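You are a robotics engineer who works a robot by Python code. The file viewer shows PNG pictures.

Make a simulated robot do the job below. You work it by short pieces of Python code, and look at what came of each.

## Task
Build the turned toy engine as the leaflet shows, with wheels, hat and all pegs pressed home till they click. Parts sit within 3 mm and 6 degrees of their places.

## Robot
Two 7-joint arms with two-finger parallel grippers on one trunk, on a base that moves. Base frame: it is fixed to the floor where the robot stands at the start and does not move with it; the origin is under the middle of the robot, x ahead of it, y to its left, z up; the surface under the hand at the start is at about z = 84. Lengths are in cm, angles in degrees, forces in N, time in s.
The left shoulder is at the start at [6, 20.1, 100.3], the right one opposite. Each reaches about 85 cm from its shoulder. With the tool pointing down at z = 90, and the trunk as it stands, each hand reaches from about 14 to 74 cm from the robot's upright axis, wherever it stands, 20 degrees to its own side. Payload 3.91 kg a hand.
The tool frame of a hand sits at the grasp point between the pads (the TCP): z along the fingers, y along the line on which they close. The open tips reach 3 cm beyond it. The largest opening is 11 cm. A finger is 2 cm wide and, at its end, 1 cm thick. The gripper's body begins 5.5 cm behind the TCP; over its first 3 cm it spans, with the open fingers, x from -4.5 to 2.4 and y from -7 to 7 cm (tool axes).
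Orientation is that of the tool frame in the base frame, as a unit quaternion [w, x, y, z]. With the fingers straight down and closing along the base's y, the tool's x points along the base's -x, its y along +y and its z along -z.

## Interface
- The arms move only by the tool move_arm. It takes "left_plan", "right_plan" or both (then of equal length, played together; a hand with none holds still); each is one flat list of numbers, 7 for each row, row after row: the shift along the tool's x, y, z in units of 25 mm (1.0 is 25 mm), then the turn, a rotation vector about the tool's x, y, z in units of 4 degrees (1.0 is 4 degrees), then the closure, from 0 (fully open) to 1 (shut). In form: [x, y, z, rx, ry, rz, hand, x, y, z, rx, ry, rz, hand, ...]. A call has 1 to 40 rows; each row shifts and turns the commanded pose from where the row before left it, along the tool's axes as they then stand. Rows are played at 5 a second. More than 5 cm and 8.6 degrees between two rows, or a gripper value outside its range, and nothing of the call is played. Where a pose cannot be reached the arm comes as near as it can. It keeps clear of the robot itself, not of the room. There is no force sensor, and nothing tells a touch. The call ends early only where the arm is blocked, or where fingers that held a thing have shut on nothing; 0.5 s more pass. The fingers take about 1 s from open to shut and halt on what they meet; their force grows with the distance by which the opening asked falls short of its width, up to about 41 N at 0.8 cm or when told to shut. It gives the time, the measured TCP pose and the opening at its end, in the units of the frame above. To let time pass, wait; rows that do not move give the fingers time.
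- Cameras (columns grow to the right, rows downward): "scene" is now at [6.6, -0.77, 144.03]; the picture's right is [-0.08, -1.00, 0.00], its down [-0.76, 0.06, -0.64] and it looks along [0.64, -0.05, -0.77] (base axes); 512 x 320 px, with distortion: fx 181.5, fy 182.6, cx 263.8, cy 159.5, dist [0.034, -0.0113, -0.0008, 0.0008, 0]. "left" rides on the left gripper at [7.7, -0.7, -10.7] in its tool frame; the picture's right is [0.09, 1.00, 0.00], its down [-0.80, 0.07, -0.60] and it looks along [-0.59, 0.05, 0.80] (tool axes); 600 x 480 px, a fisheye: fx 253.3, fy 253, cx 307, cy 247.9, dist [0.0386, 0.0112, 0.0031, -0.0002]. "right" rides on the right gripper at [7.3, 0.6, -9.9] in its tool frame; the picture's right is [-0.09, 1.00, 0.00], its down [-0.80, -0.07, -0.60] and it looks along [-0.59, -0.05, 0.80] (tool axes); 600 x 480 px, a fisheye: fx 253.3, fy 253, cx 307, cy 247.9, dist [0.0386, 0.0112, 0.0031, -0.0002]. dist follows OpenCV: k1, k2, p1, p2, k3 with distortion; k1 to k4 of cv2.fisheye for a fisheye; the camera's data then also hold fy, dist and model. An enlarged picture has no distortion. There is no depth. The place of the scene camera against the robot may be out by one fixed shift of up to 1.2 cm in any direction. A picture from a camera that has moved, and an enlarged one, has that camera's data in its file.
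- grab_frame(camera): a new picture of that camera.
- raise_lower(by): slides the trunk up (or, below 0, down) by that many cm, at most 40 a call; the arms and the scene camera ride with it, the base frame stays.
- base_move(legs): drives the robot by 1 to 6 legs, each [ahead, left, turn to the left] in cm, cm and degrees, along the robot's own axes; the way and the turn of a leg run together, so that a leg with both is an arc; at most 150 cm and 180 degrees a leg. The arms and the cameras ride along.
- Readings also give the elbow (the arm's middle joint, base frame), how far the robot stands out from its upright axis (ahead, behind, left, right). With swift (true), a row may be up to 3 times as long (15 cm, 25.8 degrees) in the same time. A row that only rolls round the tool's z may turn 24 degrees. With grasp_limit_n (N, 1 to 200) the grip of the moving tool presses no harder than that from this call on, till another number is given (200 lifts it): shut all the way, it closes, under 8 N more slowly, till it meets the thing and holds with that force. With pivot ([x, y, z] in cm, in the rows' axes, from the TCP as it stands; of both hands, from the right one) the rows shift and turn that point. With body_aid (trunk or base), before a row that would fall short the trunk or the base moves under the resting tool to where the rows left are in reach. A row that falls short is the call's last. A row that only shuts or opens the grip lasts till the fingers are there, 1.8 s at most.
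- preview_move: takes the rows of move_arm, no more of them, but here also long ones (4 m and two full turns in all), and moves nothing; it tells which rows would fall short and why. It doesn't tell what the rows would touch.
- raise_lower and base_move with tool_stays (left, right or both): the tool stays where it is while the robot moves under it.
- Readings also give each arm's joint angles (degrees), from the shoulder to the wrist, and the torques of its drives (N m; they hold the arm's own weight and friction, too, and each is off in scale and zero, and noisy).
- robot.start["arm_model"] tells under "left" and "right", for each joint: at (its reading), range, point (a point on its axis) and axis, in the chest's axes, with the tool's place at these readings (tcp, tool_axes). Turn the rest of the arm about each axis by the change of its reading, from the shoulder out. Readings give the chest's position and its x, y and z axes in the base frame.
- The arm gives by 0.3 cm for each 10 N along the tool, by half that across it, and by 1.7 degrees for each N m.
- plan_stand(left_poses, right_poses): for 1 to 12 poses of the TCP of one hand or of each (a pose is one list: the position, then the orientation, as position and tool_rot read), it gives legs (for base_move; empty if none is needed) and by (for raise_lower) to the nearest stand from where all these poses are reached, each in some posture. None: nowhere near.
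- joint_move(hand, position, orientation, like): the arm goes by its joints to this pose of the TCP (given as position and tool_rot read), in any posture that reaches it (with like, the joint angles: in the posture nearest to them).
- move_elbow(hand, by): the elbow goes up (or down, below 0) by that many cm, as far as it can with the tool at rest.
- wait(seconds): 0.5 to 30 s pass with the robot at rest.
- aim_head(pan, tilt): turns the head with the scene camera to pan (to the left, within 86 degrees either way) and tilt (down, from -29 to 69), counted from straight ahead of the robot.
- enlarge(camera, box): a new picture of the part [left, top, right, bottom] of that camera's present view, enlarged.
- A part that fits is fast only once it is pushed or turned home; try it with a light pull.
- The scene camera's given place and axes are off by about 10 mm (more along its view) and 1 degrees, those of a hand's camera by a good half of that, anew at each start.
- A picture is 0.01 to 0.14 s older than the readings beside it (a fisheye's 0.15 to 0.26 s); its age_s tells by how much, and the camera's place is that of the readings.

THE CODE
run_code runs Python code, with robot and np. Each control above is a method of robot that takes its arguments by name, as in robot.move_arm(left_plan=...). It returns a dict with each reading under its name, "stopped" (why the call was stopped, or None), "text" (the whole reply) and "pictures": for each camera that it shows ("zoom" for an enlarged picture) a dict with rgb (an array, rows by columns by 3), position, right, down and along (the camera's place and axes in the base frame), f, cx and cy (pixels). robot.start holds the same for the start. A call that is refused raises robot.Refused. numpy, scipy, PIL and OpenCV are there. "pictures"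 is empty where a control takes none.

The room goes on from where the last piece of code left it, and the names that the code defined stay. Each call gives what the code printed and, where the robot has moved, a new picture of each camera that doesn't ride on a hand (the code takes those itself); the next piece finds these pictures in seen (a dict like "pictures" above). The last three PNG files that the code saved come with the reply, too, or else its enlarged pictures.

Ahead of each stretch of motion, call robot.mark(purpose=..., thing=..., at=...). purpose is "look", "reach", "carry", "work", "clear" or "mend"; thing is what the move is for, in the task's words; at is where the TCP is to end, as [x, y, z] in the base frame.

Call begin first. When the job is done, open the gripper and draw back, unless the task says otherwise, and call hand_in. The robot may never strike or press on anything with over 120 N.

Request:
begin()

```text
The code runs in /workdir/runs/start0.
clock: 0.0
left_position: [39.33, 20.99, 111.62]
left_tool_rot: [-0.002, 0.0, 1.0, 0.0]
left_opening: 11.01
left_joint angles: [-16.3, 6.1, 0.7, 90.1, -19.2, 89.9, 18.0]
left_joint torques: [-2.51, -6.27, 2.1, -5.85, 0.05, 0.04, -0.01]
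left_elbow: [9.25, 30.63, 132.3]
right_position: [40.23, -18.86, 110.61]
right_tool_rot: [-0.001, 0.0, 1.0, 0.001]
right_opening: 10.99
right_joint angles: [-9.0, 9.2, 11.5, 89.7, -20.6, 88.7, 22.4]
right_joint torques: [-2.88, -7.26, 1.99, -6.56, 0.05, 0.03, 0.03]
right_elbow: [11.3, -30.78, 131.5]
trunk travel left (down, up): [-44.7, 14.3]
robot x, y, heading: [-0.1, 0.02, -0.1]
stands out: [45.2, 28.7, 37.8, 38.1]
chest position: [0.24, 0.01, 100.2]
chest axes: [[1.0, 0.0, -0.0013], [0.0, 1.0, 0.0], [0.0013, 0.0, 1.0]]
head pan, tilt: [-4.7, 50.0]
at 0 s; pictures: scene
```

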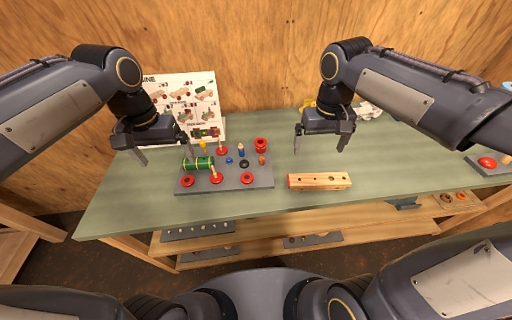

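```python
from PIL import Image
import json
print(robot.start.keys())
print(robot.start['text'])
def sv(p,name):
    Image.fromarray(np.asarray(p['rgb']).astype(np.uint8)).save(name)
r=robot.enlarge(camera='scene',box=[130,60,240,150]); print(r['text']); z=r['pictures']['zoom']; print({k:v for k,v in z.items() if k!='rgb'}, z['rgb'].shape); sv(z,'a.png')
r=robot.enlarge(camera='scene',box=[165,125,285,205]); sv(r['pictures']['zoom'],'b.png')
r=robot.enlarge(camera='scene',box=[275,150,365,210]); sv(r['pictures']['zoom'],'c.png')
```

```text
dict_keys(['stopped', 'text', 'clock', 'left_position', 'left_tool_rot', 'left_opening', 'left_joint angles', 'left_joint torques', 'left_elbow', 'right_position', 'right_tool_rot', 'right_opening', 'right_joint angles', 'right_joint torques', 'right_elbow', 'trunk travel left (down, up)', 'robot x, y, heading', 'stands out', 'chest position', 'chest axes', 'head pan, tilt', 'pictures', 'arm_model'])
clock: 0.0
left_position: [39.33, 20.99, 111.62]
left_tool_rot: [-0.002, 0.0, 1.0, 0.0]
left_opening: 11.01
left_joint angles: [-16.3, 6.1, 0.7, 90.1, -19.2, 89.9, 18.0]
left_joint torques: [-2.51, -6.27, 2.1, -5.85, 0.05, 0.04, -0.01]
left_elbow: [9.25, 30.63, 132.3]
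right_position: [40.23, -18.86, 110.61]
right_tool_rot: [-0.001, 0.0, 1.0, 0.001]
right_opening: 10.99
right_joint angles: [-9.0, 9.2, 11.5, 89.7, -20.6, 88.7, 22.4]
right_joint torques: [-2.88, -7.26, 1.99, -6.56, 0.05, 0.03, 0.03]
right_elbow: [11.3, -30.78, 131.5]
trunk travel left (down, up): [-44.7, 14.3]
robot x, y, heading: [-0.1, 0.02, -0.1]
stands out: [45.2, 28.7, 37.8, 38.1]
chest position: [0.24, 0.01, 100.2]
chest axes: [[1.0, 0.0, -0.0013], [0.0, 1.0, 0.0], [0.0013, 0.0, 1.0]]
head pan, tilt: [-4.7, 50.0]
3.61 times; it has an f, cx and cy of its own
{'position': array([  6.6 ,  -0.77, 144.03]), 'right': array([-8.270e-02, -9.966e-01,  1.000e-04]), 'down': array([-0.7646,  0.0633, -0.6414]), 'along': array([ 0.6392, -0.0531, -0.7672]), 'f': 655.3, 'cx': 536.9, 'cy': 353.3, 'age_s': 0.02} (320, 512, 3)
at 0 s; pictures: a.png, b.png, c.png
```

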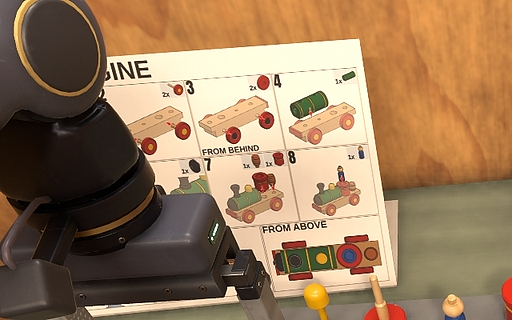

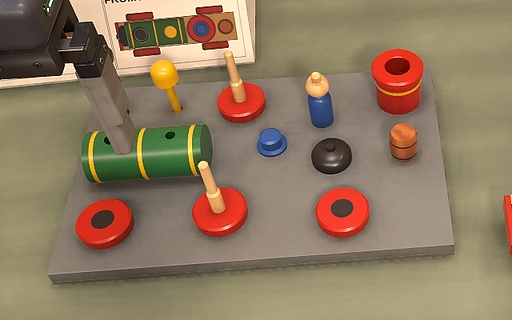

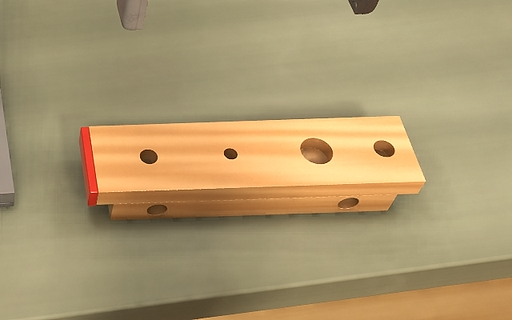

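```python
L=robot.grab_frame(camera='left')['pictures']['left']; R=robot.grab_frame(camera='right')['pictures']['right']
print({k:v for k,v in L.items() if k!='rgb'})
print({k:v for k,v in R.items() if k!='rgb'})
sv(L,'a.png'); sv(R,'b.png')
print(robot.start['arm_model'])
r=robot.enlarge(camera='scene',box=[150,70,230,120]); sv(r['pictures']['zoom'],'c.png')
```

```text
{'position': array([ 31.65,  20.34, 122.21]), 'right': array([-0.0874,  0.9962, -0.0021]), 'down': array([0.8015, 0.0716, 0.5937]), 'along': array([ 0.5915,  0.0502, -0.8047]), 'f': 253.3, 'cx': 307.0, 'cy': 247.9, 'fy': 253.0, 'dist': array([ 0.0386,  0.0112,  0.0031, -0.0002]), 'model': 'fisheye', 'age_s': 0.174}
{'position': array([ 33.04, -18.27, 120.5 ]), 'right': array([ 8.770e-02,  9.962e-01, -3.000e-04]), 'down': array([ 0.8018, -0.0704,  0.5934]), 'along': array([ 0.5911, -0.0523, -0.8049]), 'f': 253.3, 'cx': 307.0, 'cy': 247.9, 'fy': 253.0, 'dist': array([ 0.0386,  0.0112,  0.0031, -0.0002]), 'model': 'fisheye', 'age_s': 0.241}
{'left': {'at': [-16.3, 6.11, 0.67, 90.1, -19.22, 89.87, 18.04], 'range': [[-129.0, 129.0], [-84.0, 118.0], [-147.0, 147.0], [2.0, 152.0], [-164.0, 164.0], [-115.0, 115.0], [-172.0, 172.0]], 'point': [[5.89, 14.62, -15.09], [5.87, 20.14, 0.03], [6.89, 23.31, 9.61], [9.27, 30.71, 31.95], [18.77, 27.62, 31.95], [38.94, 21.05, 31.93], [38.95, 21.05, 24.93]], 'axis': [[-0.0013, 0.3429, 0.9394], [0.2811, 0.9016, -0.3287], [-0.1008, -0.3129, -0.9444], [0.2923, 0.8981, -0.3287], [-0.9508, 0.3097, 0.0007], [0.3097, 0.9508, 0.0005], [-0.0018, 0.0, 1.0]], 'slides': [False, False, False, False, False, False, False], 'tcp': [38.98, 21.05, 11.43], 'tool_axes': [[-1.0, 0.0, -0.0018], [0.0, 1.0, 0.0], [0.0018, 0.0, -1.0]]}, 'right': {'at': [-9.04, 9.19, 11.54, 89.69, -20.57, 88.71, 22.4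], 'range': [[-129.0, 129.0], [-84.0, 118.0], [-147.0, 147.0], [2.0, 152.0], [-164.0, 164.0], [-115.0, 115.0], [-172.0, 172.0]], 'point': [[5.89, -14.62, -15.09], [5.87, -20.14, 0.03], [7.45, -23.34, 9.52], [11.16, -30.79, 31.67], [20.39, -26.99, 31.46], [40.0, -18.92, 31.02], [40.02, -18.92, 24.02]], 'axis': [[0.0013, 0.3429, -0.9394], [-0.1576, 0.9277, 0.3385], [0.1565, -0.315, 0.9361], [-0.3495, 0.8688, 0.3507], [0.9246, 0.3804, -0.0208], [-0.3805, 0.9248, -0.0005], [0.0017, 0.0001, -1.0]], 'slides': [False, False, False, False, False, False, False], 'tcp': [40.04, -18.92, 10.52], 'tool_axes': [[-1.0, 0.0006, -0.0017], [0.0006, 1.0, 0.0001], [0.0017, 0.0001, -1.0]]}}
at 0 s; pictures: a.png, b.png, c.png
```

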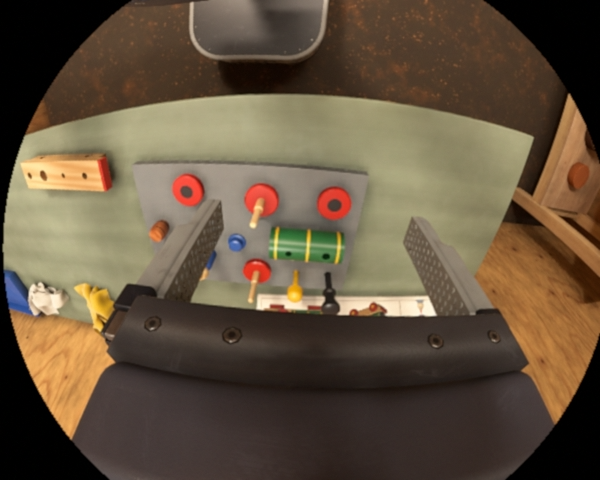

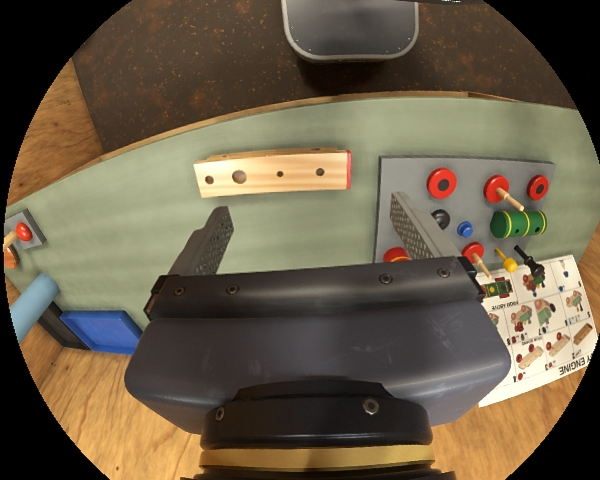

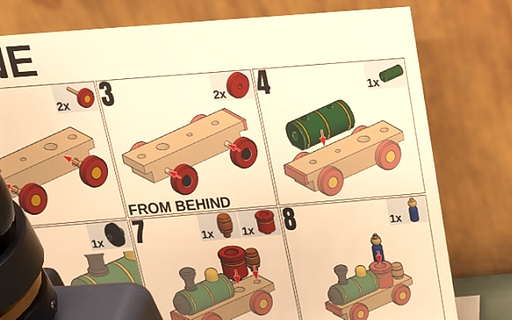

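```python
def zoom(cam,box,name=None,rot=False):
    r=robot.enlarge(camera=cam,box=list(box)); z=r['pictures']['zoom']
    if name:
        im=Image.fromarray(np.asarray(z['rgb']).astype(np.uint8))
        if rot: im=im.rotate(180)
        im.save(name)
    return z
z=zoom('right',[470,250,600,410],'a.png',True)
z=zoom('right',[520,250,600,330],'b.png',True)
z=zoom('right',[510,300,600,390],'c.png',True)
```

```text
at 0 s; pictures: a.png, b.png, c.png
```

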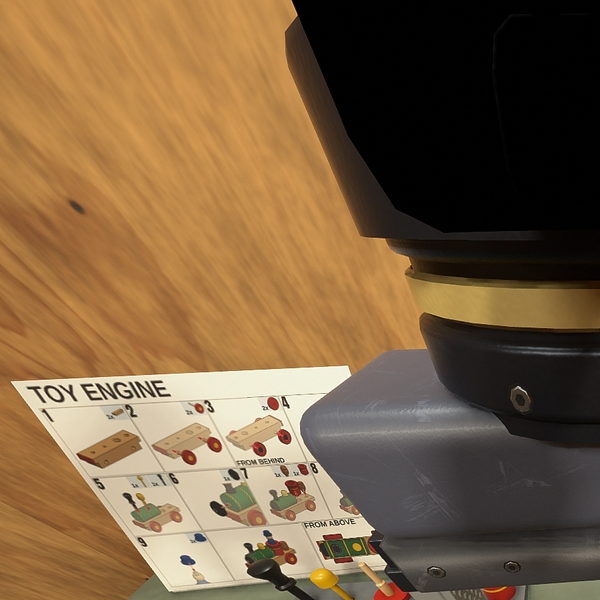

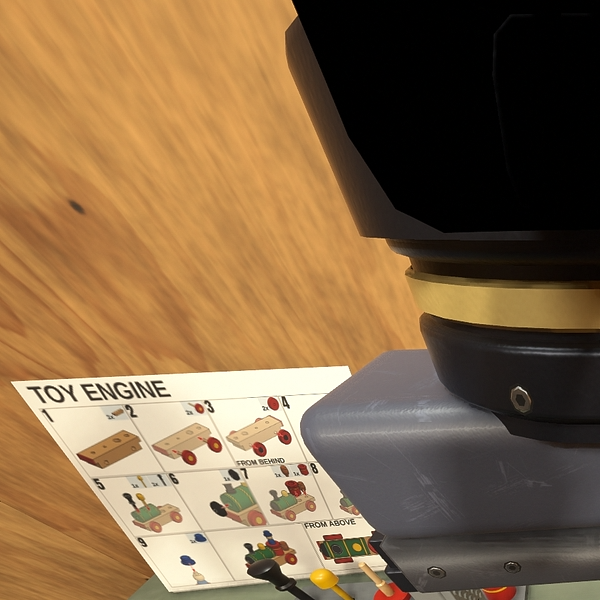

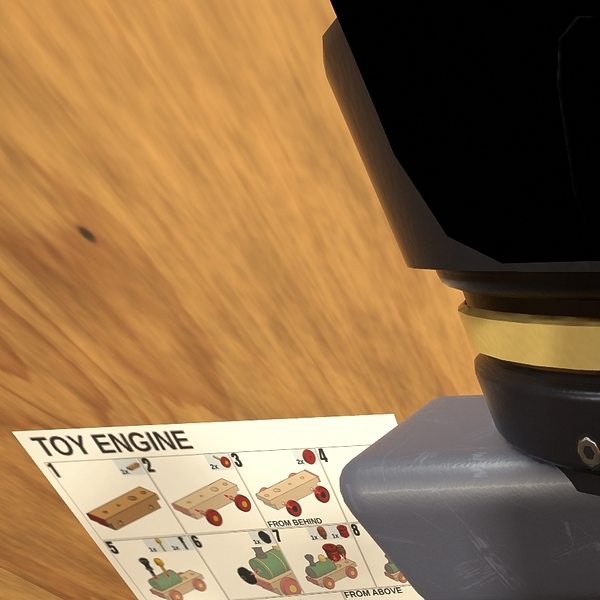

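```python
z=zoom('right',[555,325,585,355],'a.png',True); print(z['f'],z['cx'],z['cy'])
z=zoom('right',[545,290,575,320],'b.png',True); print(z['f'],z['cx'],z['cy'])
z=zoom('right',[530,262,565,297],'c.png',True); print(z['f'],z['cx'],z['cy'])
```

```text
1416.3 -2003.5 -514.0
1726.5 -2213.4 -275.0
1740.9 -1986.9 -9.3
at 0 s; pictures: a.png, b.png, c.png
```

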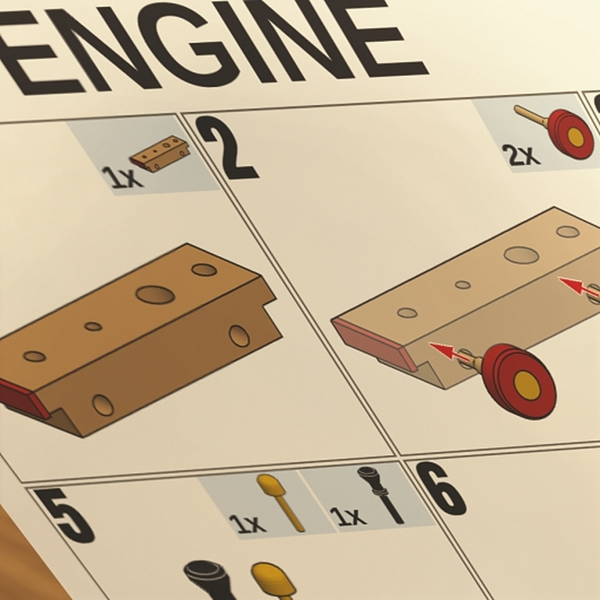

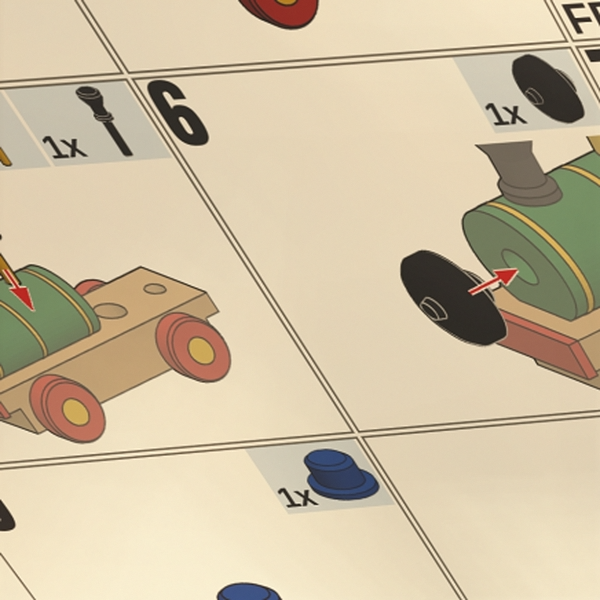

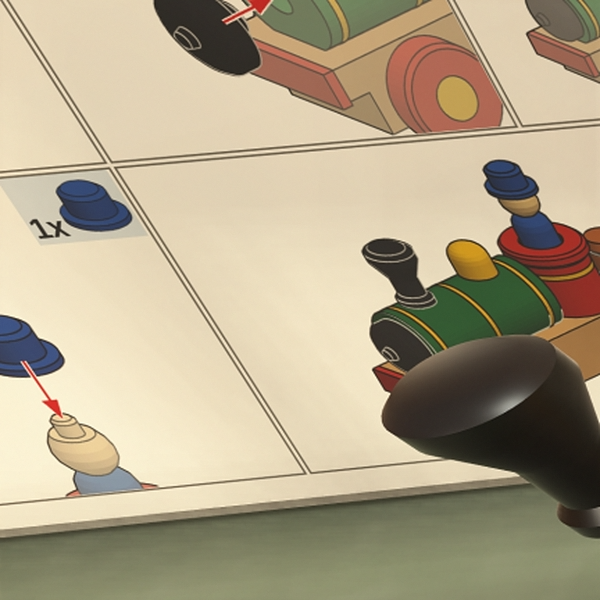

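```python
z=zoom('right',[562,285,592,315],'a.png',True)
z=zoom('right',[515,335,550,370],'b.png',True)
z=zoom('right',[505,300,540,335],'c.png',True)
```

```text
at 0 s; pictures: a.png, b.png, c.png
```

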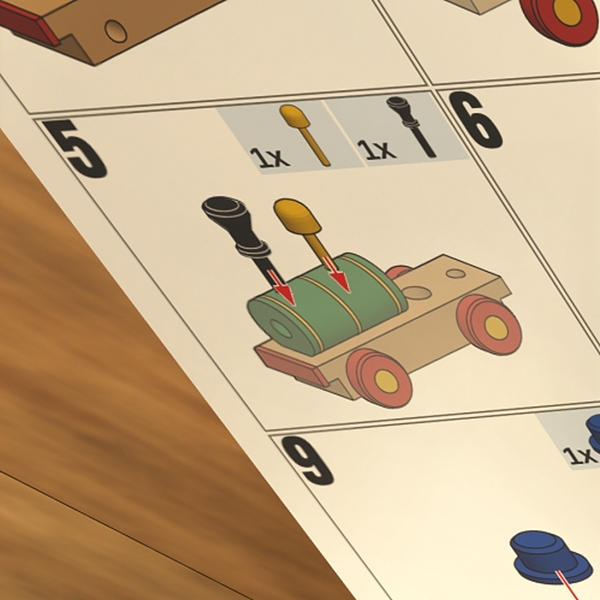

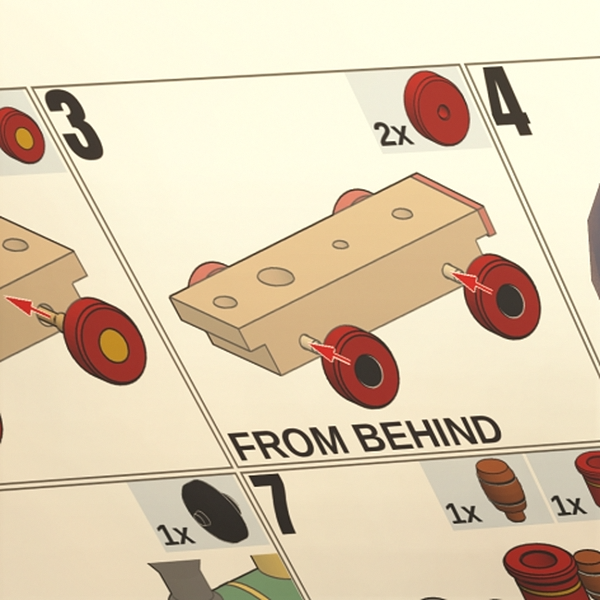

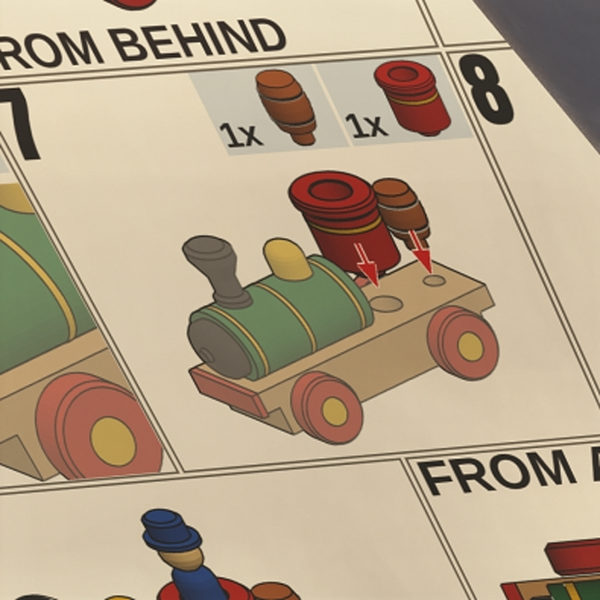

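```python
z=zoom('scene',[185,78,225,103],'a.png')
z=zoom('scene',[185,100,225,125],'b.png')
z=zoom('scene',[185,120,225,145],'c.png')
```

```text
at 0 s; pictures: a.png, b.png, c.png
```

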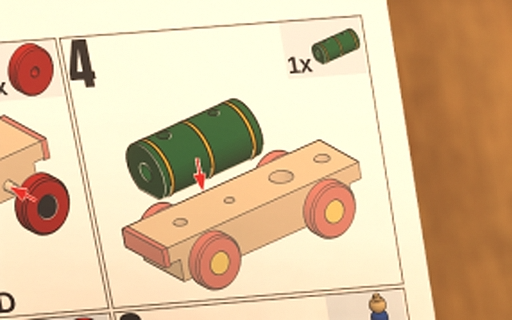

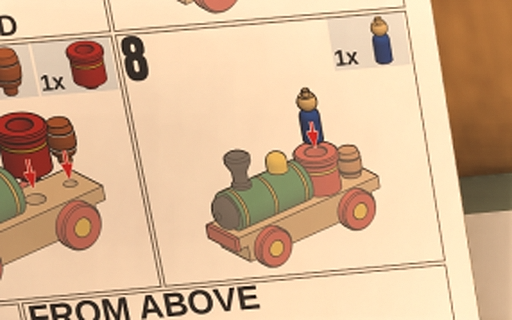

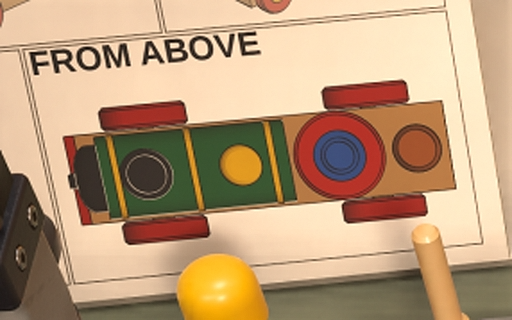

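```python
import time, cv2, scipy
from scipy.spatial.transform import Rotation as Rot
z=zoom('left',[130,150,270,290],'a.png',True); print(z['f'],z['cx'],z['cy'])
z=zoom('left',[235,175,375,315],'b.png',True); print(z['f'],z['cx'],z['cy'])
z=zoom('right',[450,170,555,285],'c.png',True); print(z['f'],z['cx'],z['cy'])
```

```text
841.8 723.9 417.7
1034.2 308.7 312.7
758.3 -473.5 390.6
at 0 s; pictures: a.png, b.png, c.png
```

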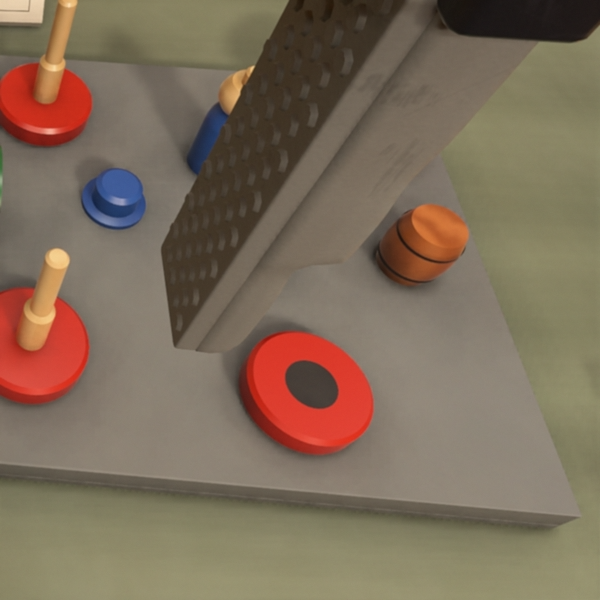

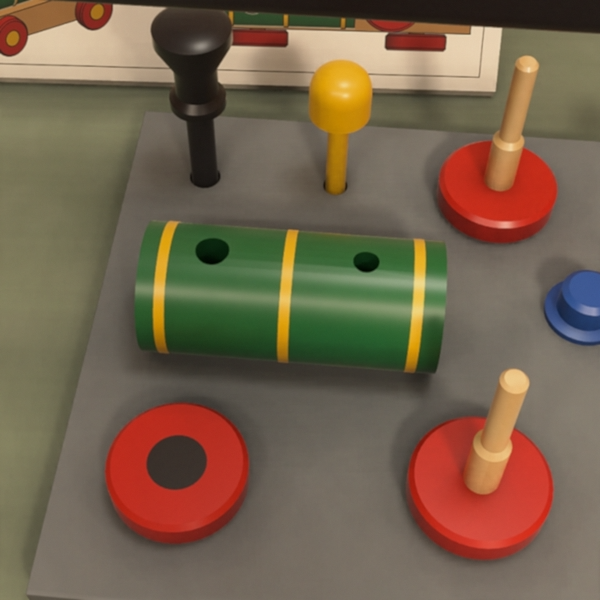

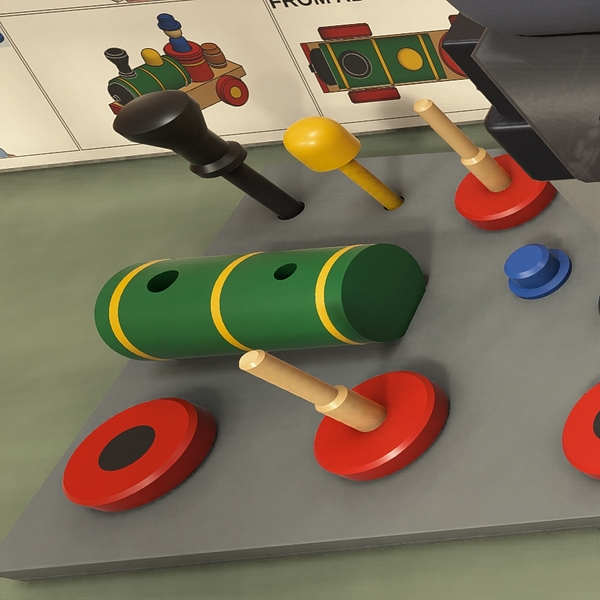

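```python
from scipy.optimize import least_squares
from PIL import ImageDraw
np.set_printoptions(precision=3,suppress=True,linewidth=160)
CAL={'scene':np.zeros(6),'left':np.zeros(6),'right':np.zeros(6)}  # dt (cm, cam axes), drot (rad, cam axes)
ST=dict(robot.start)
def q2R(q): return Rot.from_quat([q[1],q[2],q[3],q[0]]).as_matrix()
def R2q(R):
    q=Rot.from_matrix(R).as_quat(); return [float(q[3]),float(q[0]),float(q[1]),float(q[2])]
def pose(h,s=None):
    s=s or ST
    return np.array(s[h+'_position'],float), q2R(s[h+'_tool_rot'])
def campose(p,cal=None):
    M=np.stack([p['right'],p['down'],p['along']],1)
    U,_,Vt=np.linalg.svd(M); M=U@Vt
    c=(cal or CAL)[p['cam']]
    return np.array(p['position'])+M@c[:3], M@Rot.from_rotvec(c[3:]).as_matrix()
def proj(p,P,cal=None):
    o,M=campose(p,cal); X=(np.atleast_2d(P)-o)@M
    if p.get('model')=='fisheye':
        r=np.hypot(X[:,0],X[:,1]); th=np.arctan2(r,X[:,2]); k=p['dist']
        td=th*(1+k[0]*th**2+k[1]*th**4+k[2]*th**6+k[3]*th**8)
        x=X[:,0]/np.maximum(r,1e-9)*td; y=X[:,1]/np.maximum(r,1e-9)*td
    else:
        x=X[:,0]/X[:,2]; y=X[:,1]/X[:,2]
        if 'dist' in p:
            k=p['dist']; r2=x*x+y*y; g=1+k[0]*r2+k[1]*r2**2+k[4]*r2**3
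            x,y=x*g+2*k[2]*x*y+k[3]*(r2+2*x*x), y*g+k[2]*(r2+2*y*y)+2*k[3]*x*y
    uv=np.stack([p['f']*x+p['cx'],p.get('fy',p['f'])*y+p['cy']],1)
    return uv[0] if np.ndim(P)==1 else uv
def ray(p,u,v,cal=None):
    o,M=campose(p,cal)
    x=(u-p['cx'])/p['f']; y=(v-p['cy'])/p.get('fy',p['f'])
    if p.get('model')=='fisheye':
        td=np.hypot(x,y); th=td; k=p['dist']
        for _ in range(30): th=td/(1+k[0]*th**2+k[1]*th**4+k[2]*th**6+k[3]*th**8)
        d=np.array([x/td*np.sin(th),y/td*np.sin(th),np.cos(th)])
    elif 'dist' in p:
        q=cv2.undistortPoints(np.array([[[x,y]]],float),np.eye(3),np.array(p['dist']))[0,0]; d=np.array([q[0],q[1],1])
    else: d=np.array([x,y,1.])
    d=M@d; return o,d/np.linalg.norm(d)
def onz(p,u,v,z,ax=2):
    o,d=ray(p,u,v); return o+d*(z-o[ax])/d[ax]
def tri(obs,cal=None):
    A=np.zeros((3,3));b=np.zeros(3);rs=[ray(*o,cal=cal) for o in obs]
    for o,d in rs:
        N=np.eye(3)-np.outer(d,d);A+=N;b+=N@o
    P=np.linalg.solve(A,b)
    return P,np.array([np.linalg.norm(np.cross(P-o,d)) for o,d in rs])
PIC={}
def grab(cam,key=None):
    p=dict(robot.grab_frame(camera=cam)['pictures'][cam]); p['cam']=cam; p['st']={k:v for k,v in ST.items() if k not in('pictures','text')}
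    if key: PIC[key]=p
    return p
def zbox(cam,box,key=None):
    p=dict(robot.enlarge(camera=cam,box=[int(round(b)) for b in box])['pictures']['zoom']); p['cam']=cam; p['st']={k:v for k,v in ST.items() if k not in('pictures','text')}
    if key: PIC[key]=p
    return p
def zat(cam,P,half,key=None,minpx=8):
    g=grab(cam); P=np.array(P,float); uv=proj(g,P); o,M=campose(g)
    H,W=g['rgb'].shape[:2]
    if g.get('model')=='fisheye':
        h=max(minpx,g['f']*np.arctan(half/np.linalg.norm(P-o))); w=h
    else:
        h=max(minpx,g['f']*half/((P-o)@M[:,2])); w=h*1.6
    return zbox(cam,[max(0,uv[0]-w),max(0,uv[1]-h),min(W,uv[0]+w),min(H,uv[1]+h)],key)
def show(p,name,curves=(),pts=(),scale=1,grid=False):
    im=Image.fromarray(np.asarray(p['rgb']).astype(np.uint8))
    if scale!=1: im=im.resize((int(im.width*scale),int(im.height*scale)),Image.BICUBIC)
    d=ImageDraw.Draw(im)
    for C in curves:
        uv=(proj(p,np.atleast_2d(C))+0.5)*scale-0.5
        for a in uv: d.point([a[0]+0.5,a[1]+0.5],fill=(0,255,255))
    for P in pts:
        a=(proj(p,np.array(P,float))+0.5)*scale-0.5
        d.line([a[0]-5,a[1],a[0]+5,a[1]],fill=(255,0,255)); d.line([a[0],a[1]-5,a[0],a[1]+5],fill=(255,0,255))
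    if grid:
        for x in range(0,p['rgb'].shape[1],50):
            d.line([x*scale,0,x*scale,6],fill=(255,255,255)); d.text((x*scale+2,6),str(x),fill=(255,255,255))
        for y in range(0,p['rgb'].shape[0],50):
            d.line([0,y*scale,6,y*scale],fill=(255,255,255)); d.text((8,y*scale-4),str(y),fill=(255,255,255))
    if name: im.save(name)
    return im
def montage(ims,name,cols=2):
    w=max(i.width for i in ims);h=max(i.height for i in ims);rows=(len(ims)+cols-1)//cols
    M=Image.new('RGB',(w*cols,h*rows))
    for k,i in enumerate(ims): M.paste(i,((k%cols)*w,(k//cols)*h))
    M.save(name)
S=grab('scene','S0'); L=grab('left','L0'); R=grab('right','R0')
print({k:v for k,v in S.items() if k not in('rgb','st')})
print(onz(S,330,177,87.5), onz(R,239,177,87.5), onz(L,44,175,87.5))
print(tri([(S,330,177),(R,239,177),(L,44,175)]))
print(tri([(S,247,177),(R,442,183),(L,187,192)]))
a=zbox('right',[190,130,280,220],'R0_chR'); b=zbox('right',[270,125,360,215],'R0_chF'); c=zbox('left',[20,145,115,200],'L0_ch')
show(a,'a.png',grid=True);show(b,'b.png',grid=True);show(c,'c.png',grid=True)
```

```text
{'position': array([  6.6 ,  -0.77, 144.03]), 'right': array([-0.083, -0.997,  0.   ]), 'down': array([-0.765,  0.063, -0.641]), 'along': array([ 0.639, -0.053, -0.767]), 'f': 181.5, 'cx': 263.8, 'cy': 159.5, 'fy': 182.6, 'dist': array([ 0.034, -0.011, -0.001,  0.001,  0.   ]), 'model': 'radial', 'age_s': 0.02, 'cam': 'scene'}
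[ 43.191 -28.655  87.5  ] [ 44.21  -28.771  87.5  ] [ 44.069 -30.284  87.5  ]
(array([ 43.519, -28.566,  88.268]), array([0.7  , 0.415, 0.379]))
(array([48.126,  2.095, 85.241]), array([0.775, 0.135, 0.848]))
at 0 s; pictures: a.png, b.png, c.png
```

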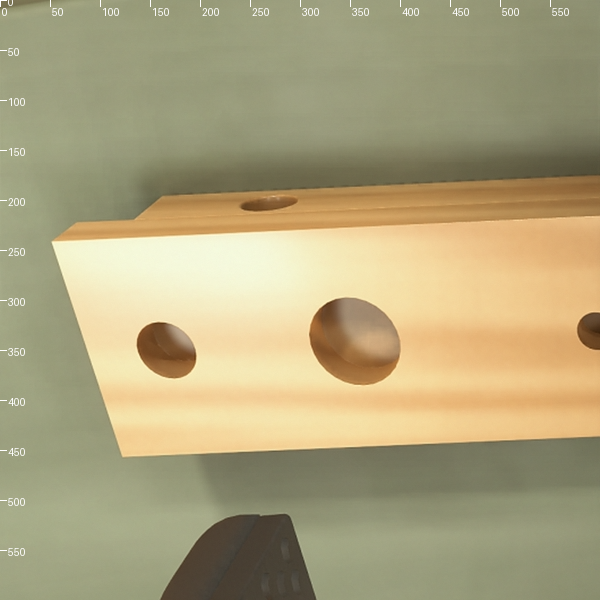

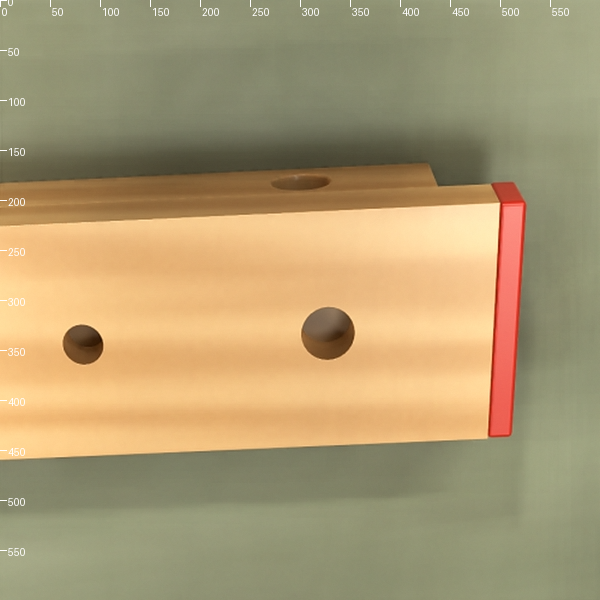

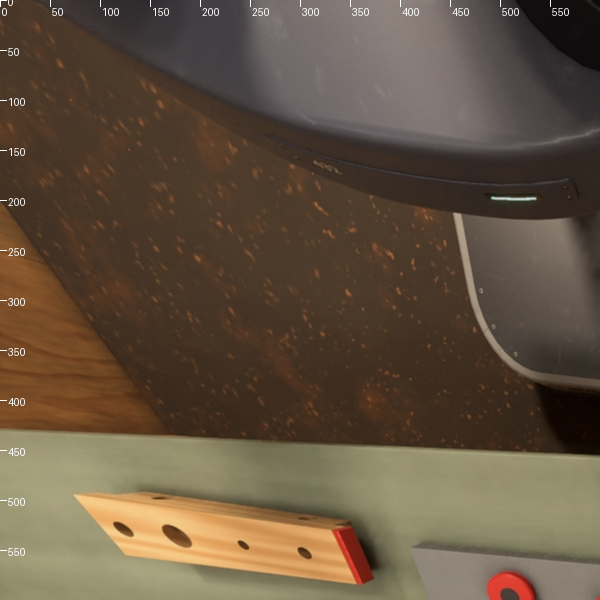

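```python
a=zbox('scene',[283,160,357,200],'S0_ch'); b=zbox('scene',[170,150,235,200],'S0_tl'); c=zbox('scene',[215,145,285,195],'S0_tr'); d=zbox('scene',[205,130,280,172],'S0_tb')
montage([show(x,None,scale=1.5,grid=True) for x in (a,b,c,d)],'a.png')
a=zat('left',[43.5,-25,88],8,'L0_ch'); b=zat('left',[48,2,86],7,'L0_tr'); c=zat('left',[48,24,86],7,'L0_tl'); d=zat('left',[53,13,88],9,'L0_tm')
montage([show(x,None,grid=True) for x in (a,b,c,d)],'b.png')
a=zat('right',[48,0,86],7,'R0_tr'); b=zat('right',[48,24,86],5,'R0_tl'); c=zat('right',[48,13,88],5,'R0_tm'); d=zat('right',[62,13,89],6,'R0_tb')
montage([show(x,None,grid=True) for x in (a,b,c,d)],'c.png')
```

```text
at 0 s; pictures: a.png, b.png, c.png
```

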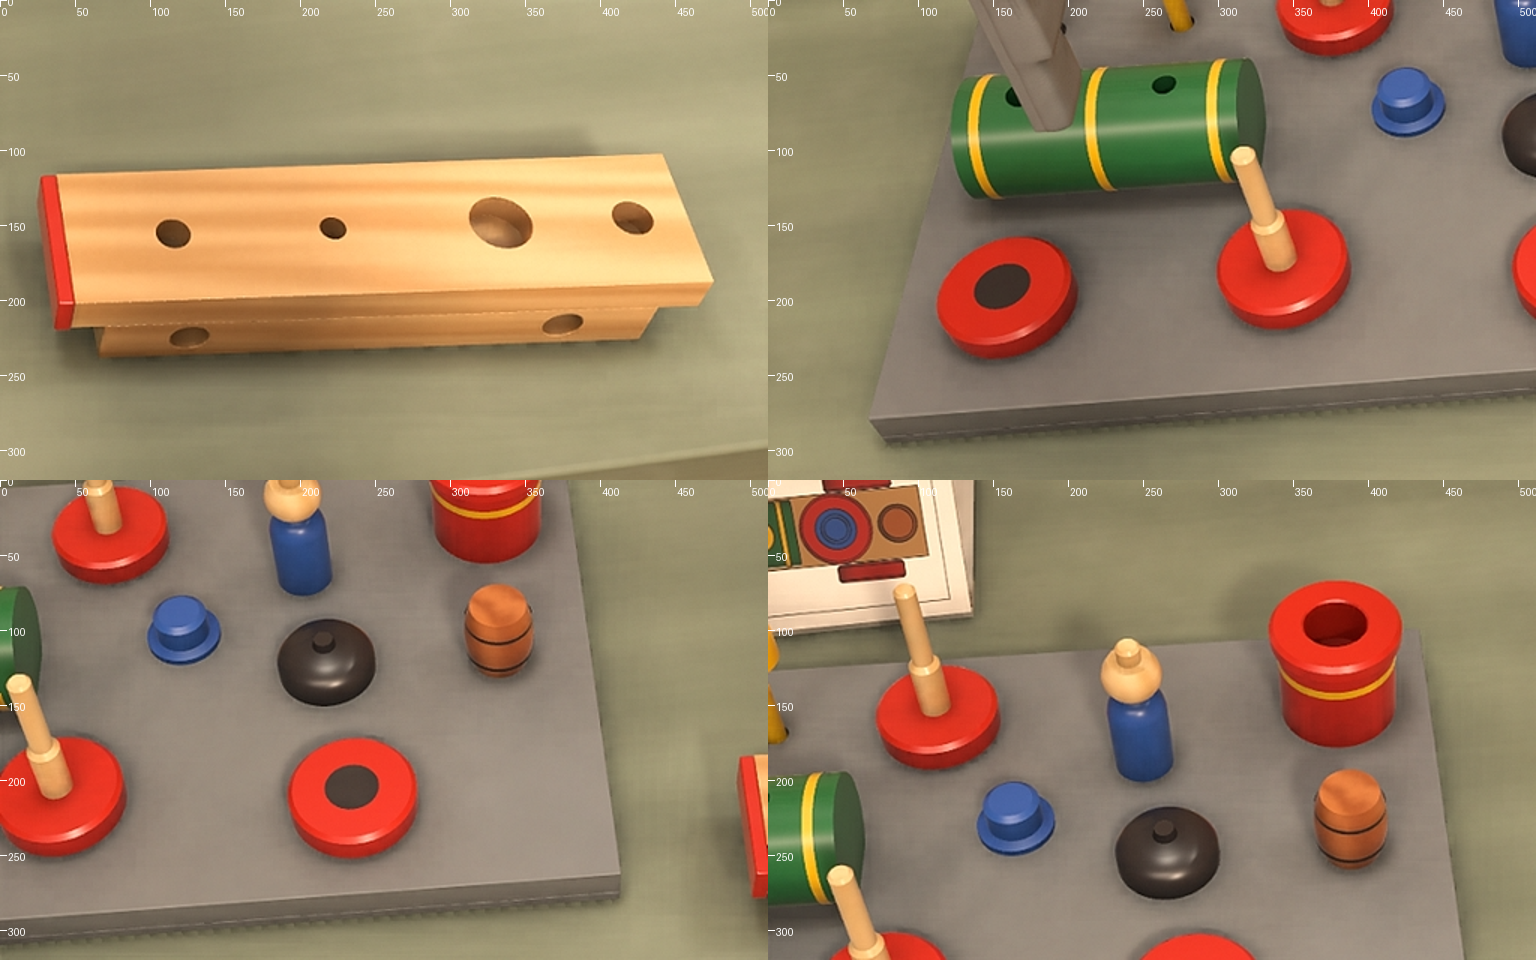

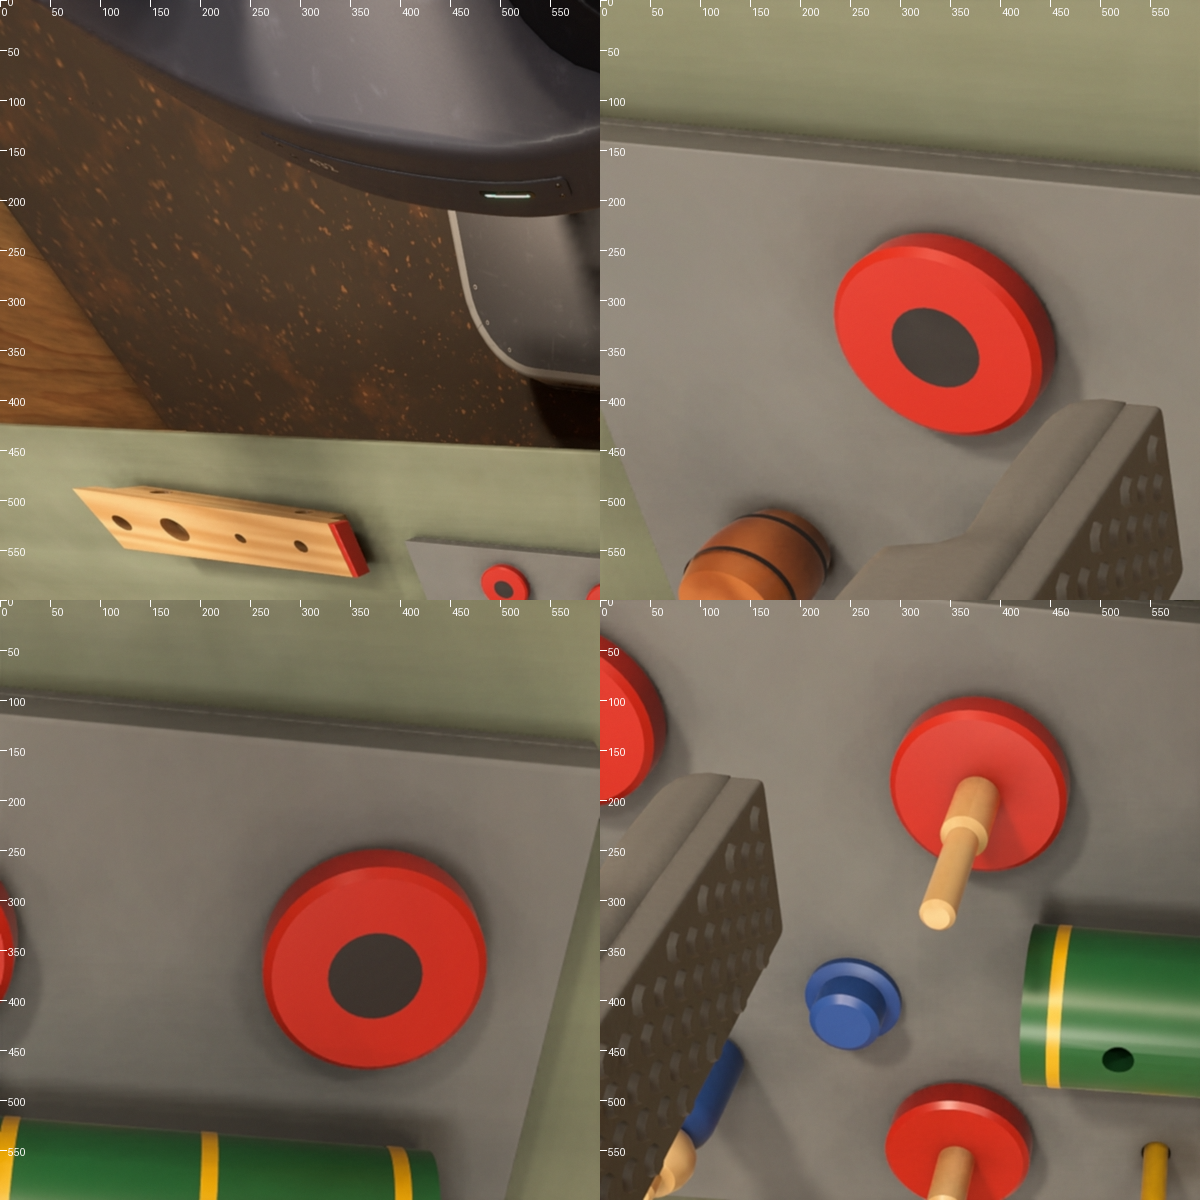

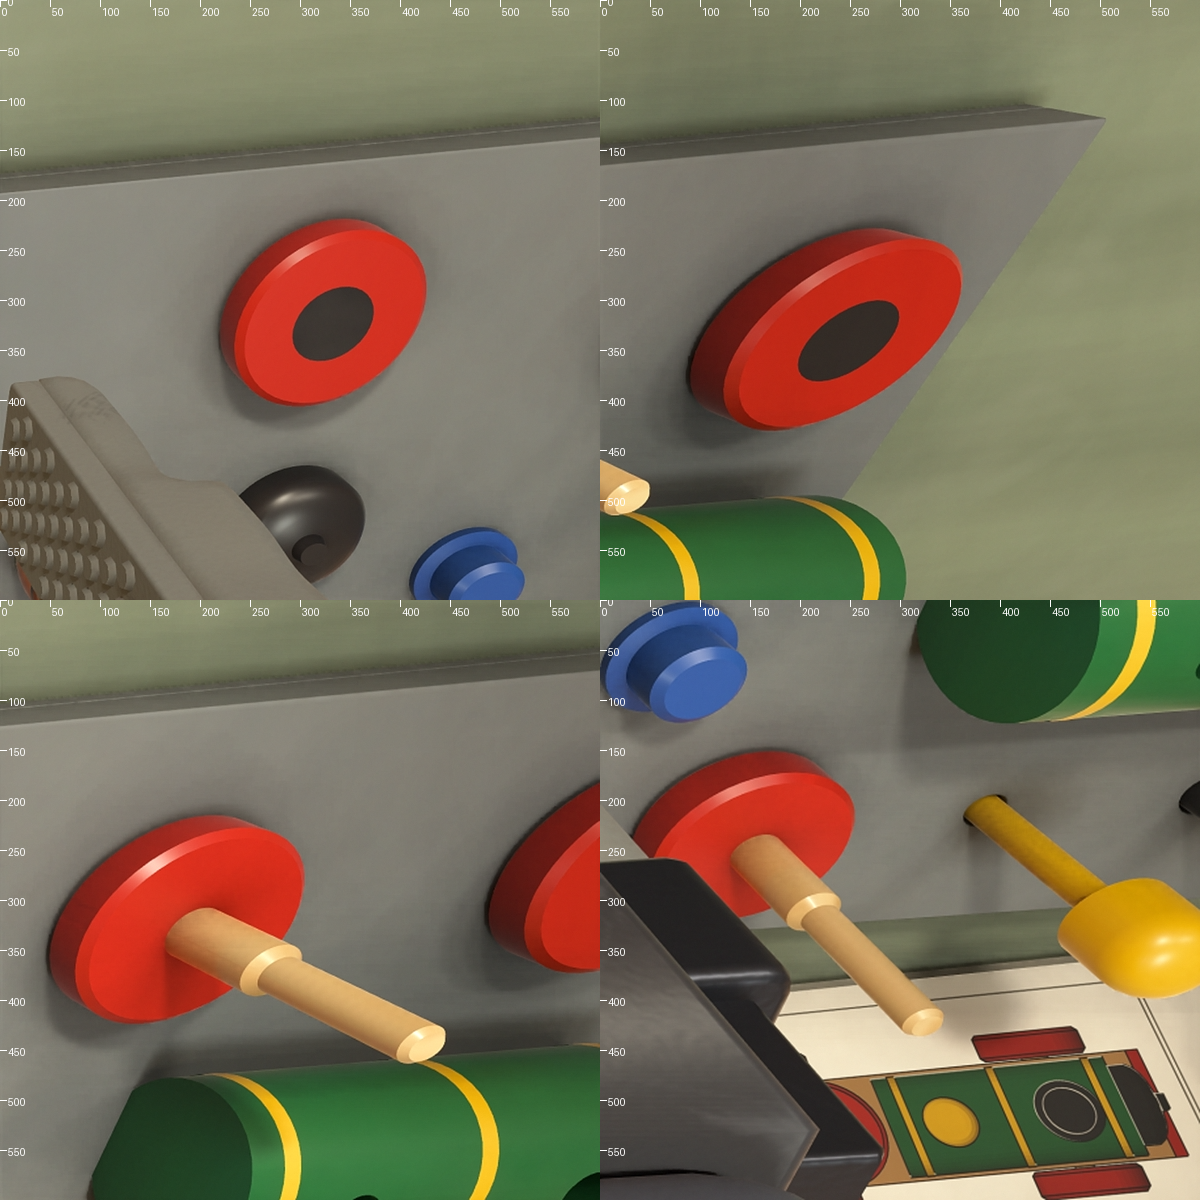

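```python
def tp(h,v,s=None):
    p,Rm=pose(h,s); return p+np.array(v,float)@Rm.T
ims=[]
for h in('left','right'):
    for s in(-1,1):
        a=zat(h,tp(h,[0,s*5.8,1.2]),2.6,f'{h[0].upper()}0_f{s}')
        ims.append(show(a,None,pts=[tp(h,[x,s*5.5,z]) for x,z in((1,3),(-1,3),(0,0),(1,0),(-1,0))],grid=True))
montage(ims,'a.png')
ims=[]
for h in('left','right'):
    for s in(-1,1):
        a=zat('scene',tp(h,[0,s*5.8,-1]),4.5,f'S0_{h[0]}f{s}')
        ims.append(show(a,None,pts=[tp(h,[x,s*5.5,z]) for x,z in((1,3),(-1,3),(0,0),(1,0),(-1,0))],grid=True,scale=1.5))
montage(ims,'b.png')
a=zbox('left',[30,160,58,188],'L0_chR'); b=zbox('left',[72,160,112,195],'L0_chF')
montage([show(x,None,grid=True) for x in (a,b)],'c.png')
```

```text
at 0 s; pictures: a.png, b.png, c.png
```

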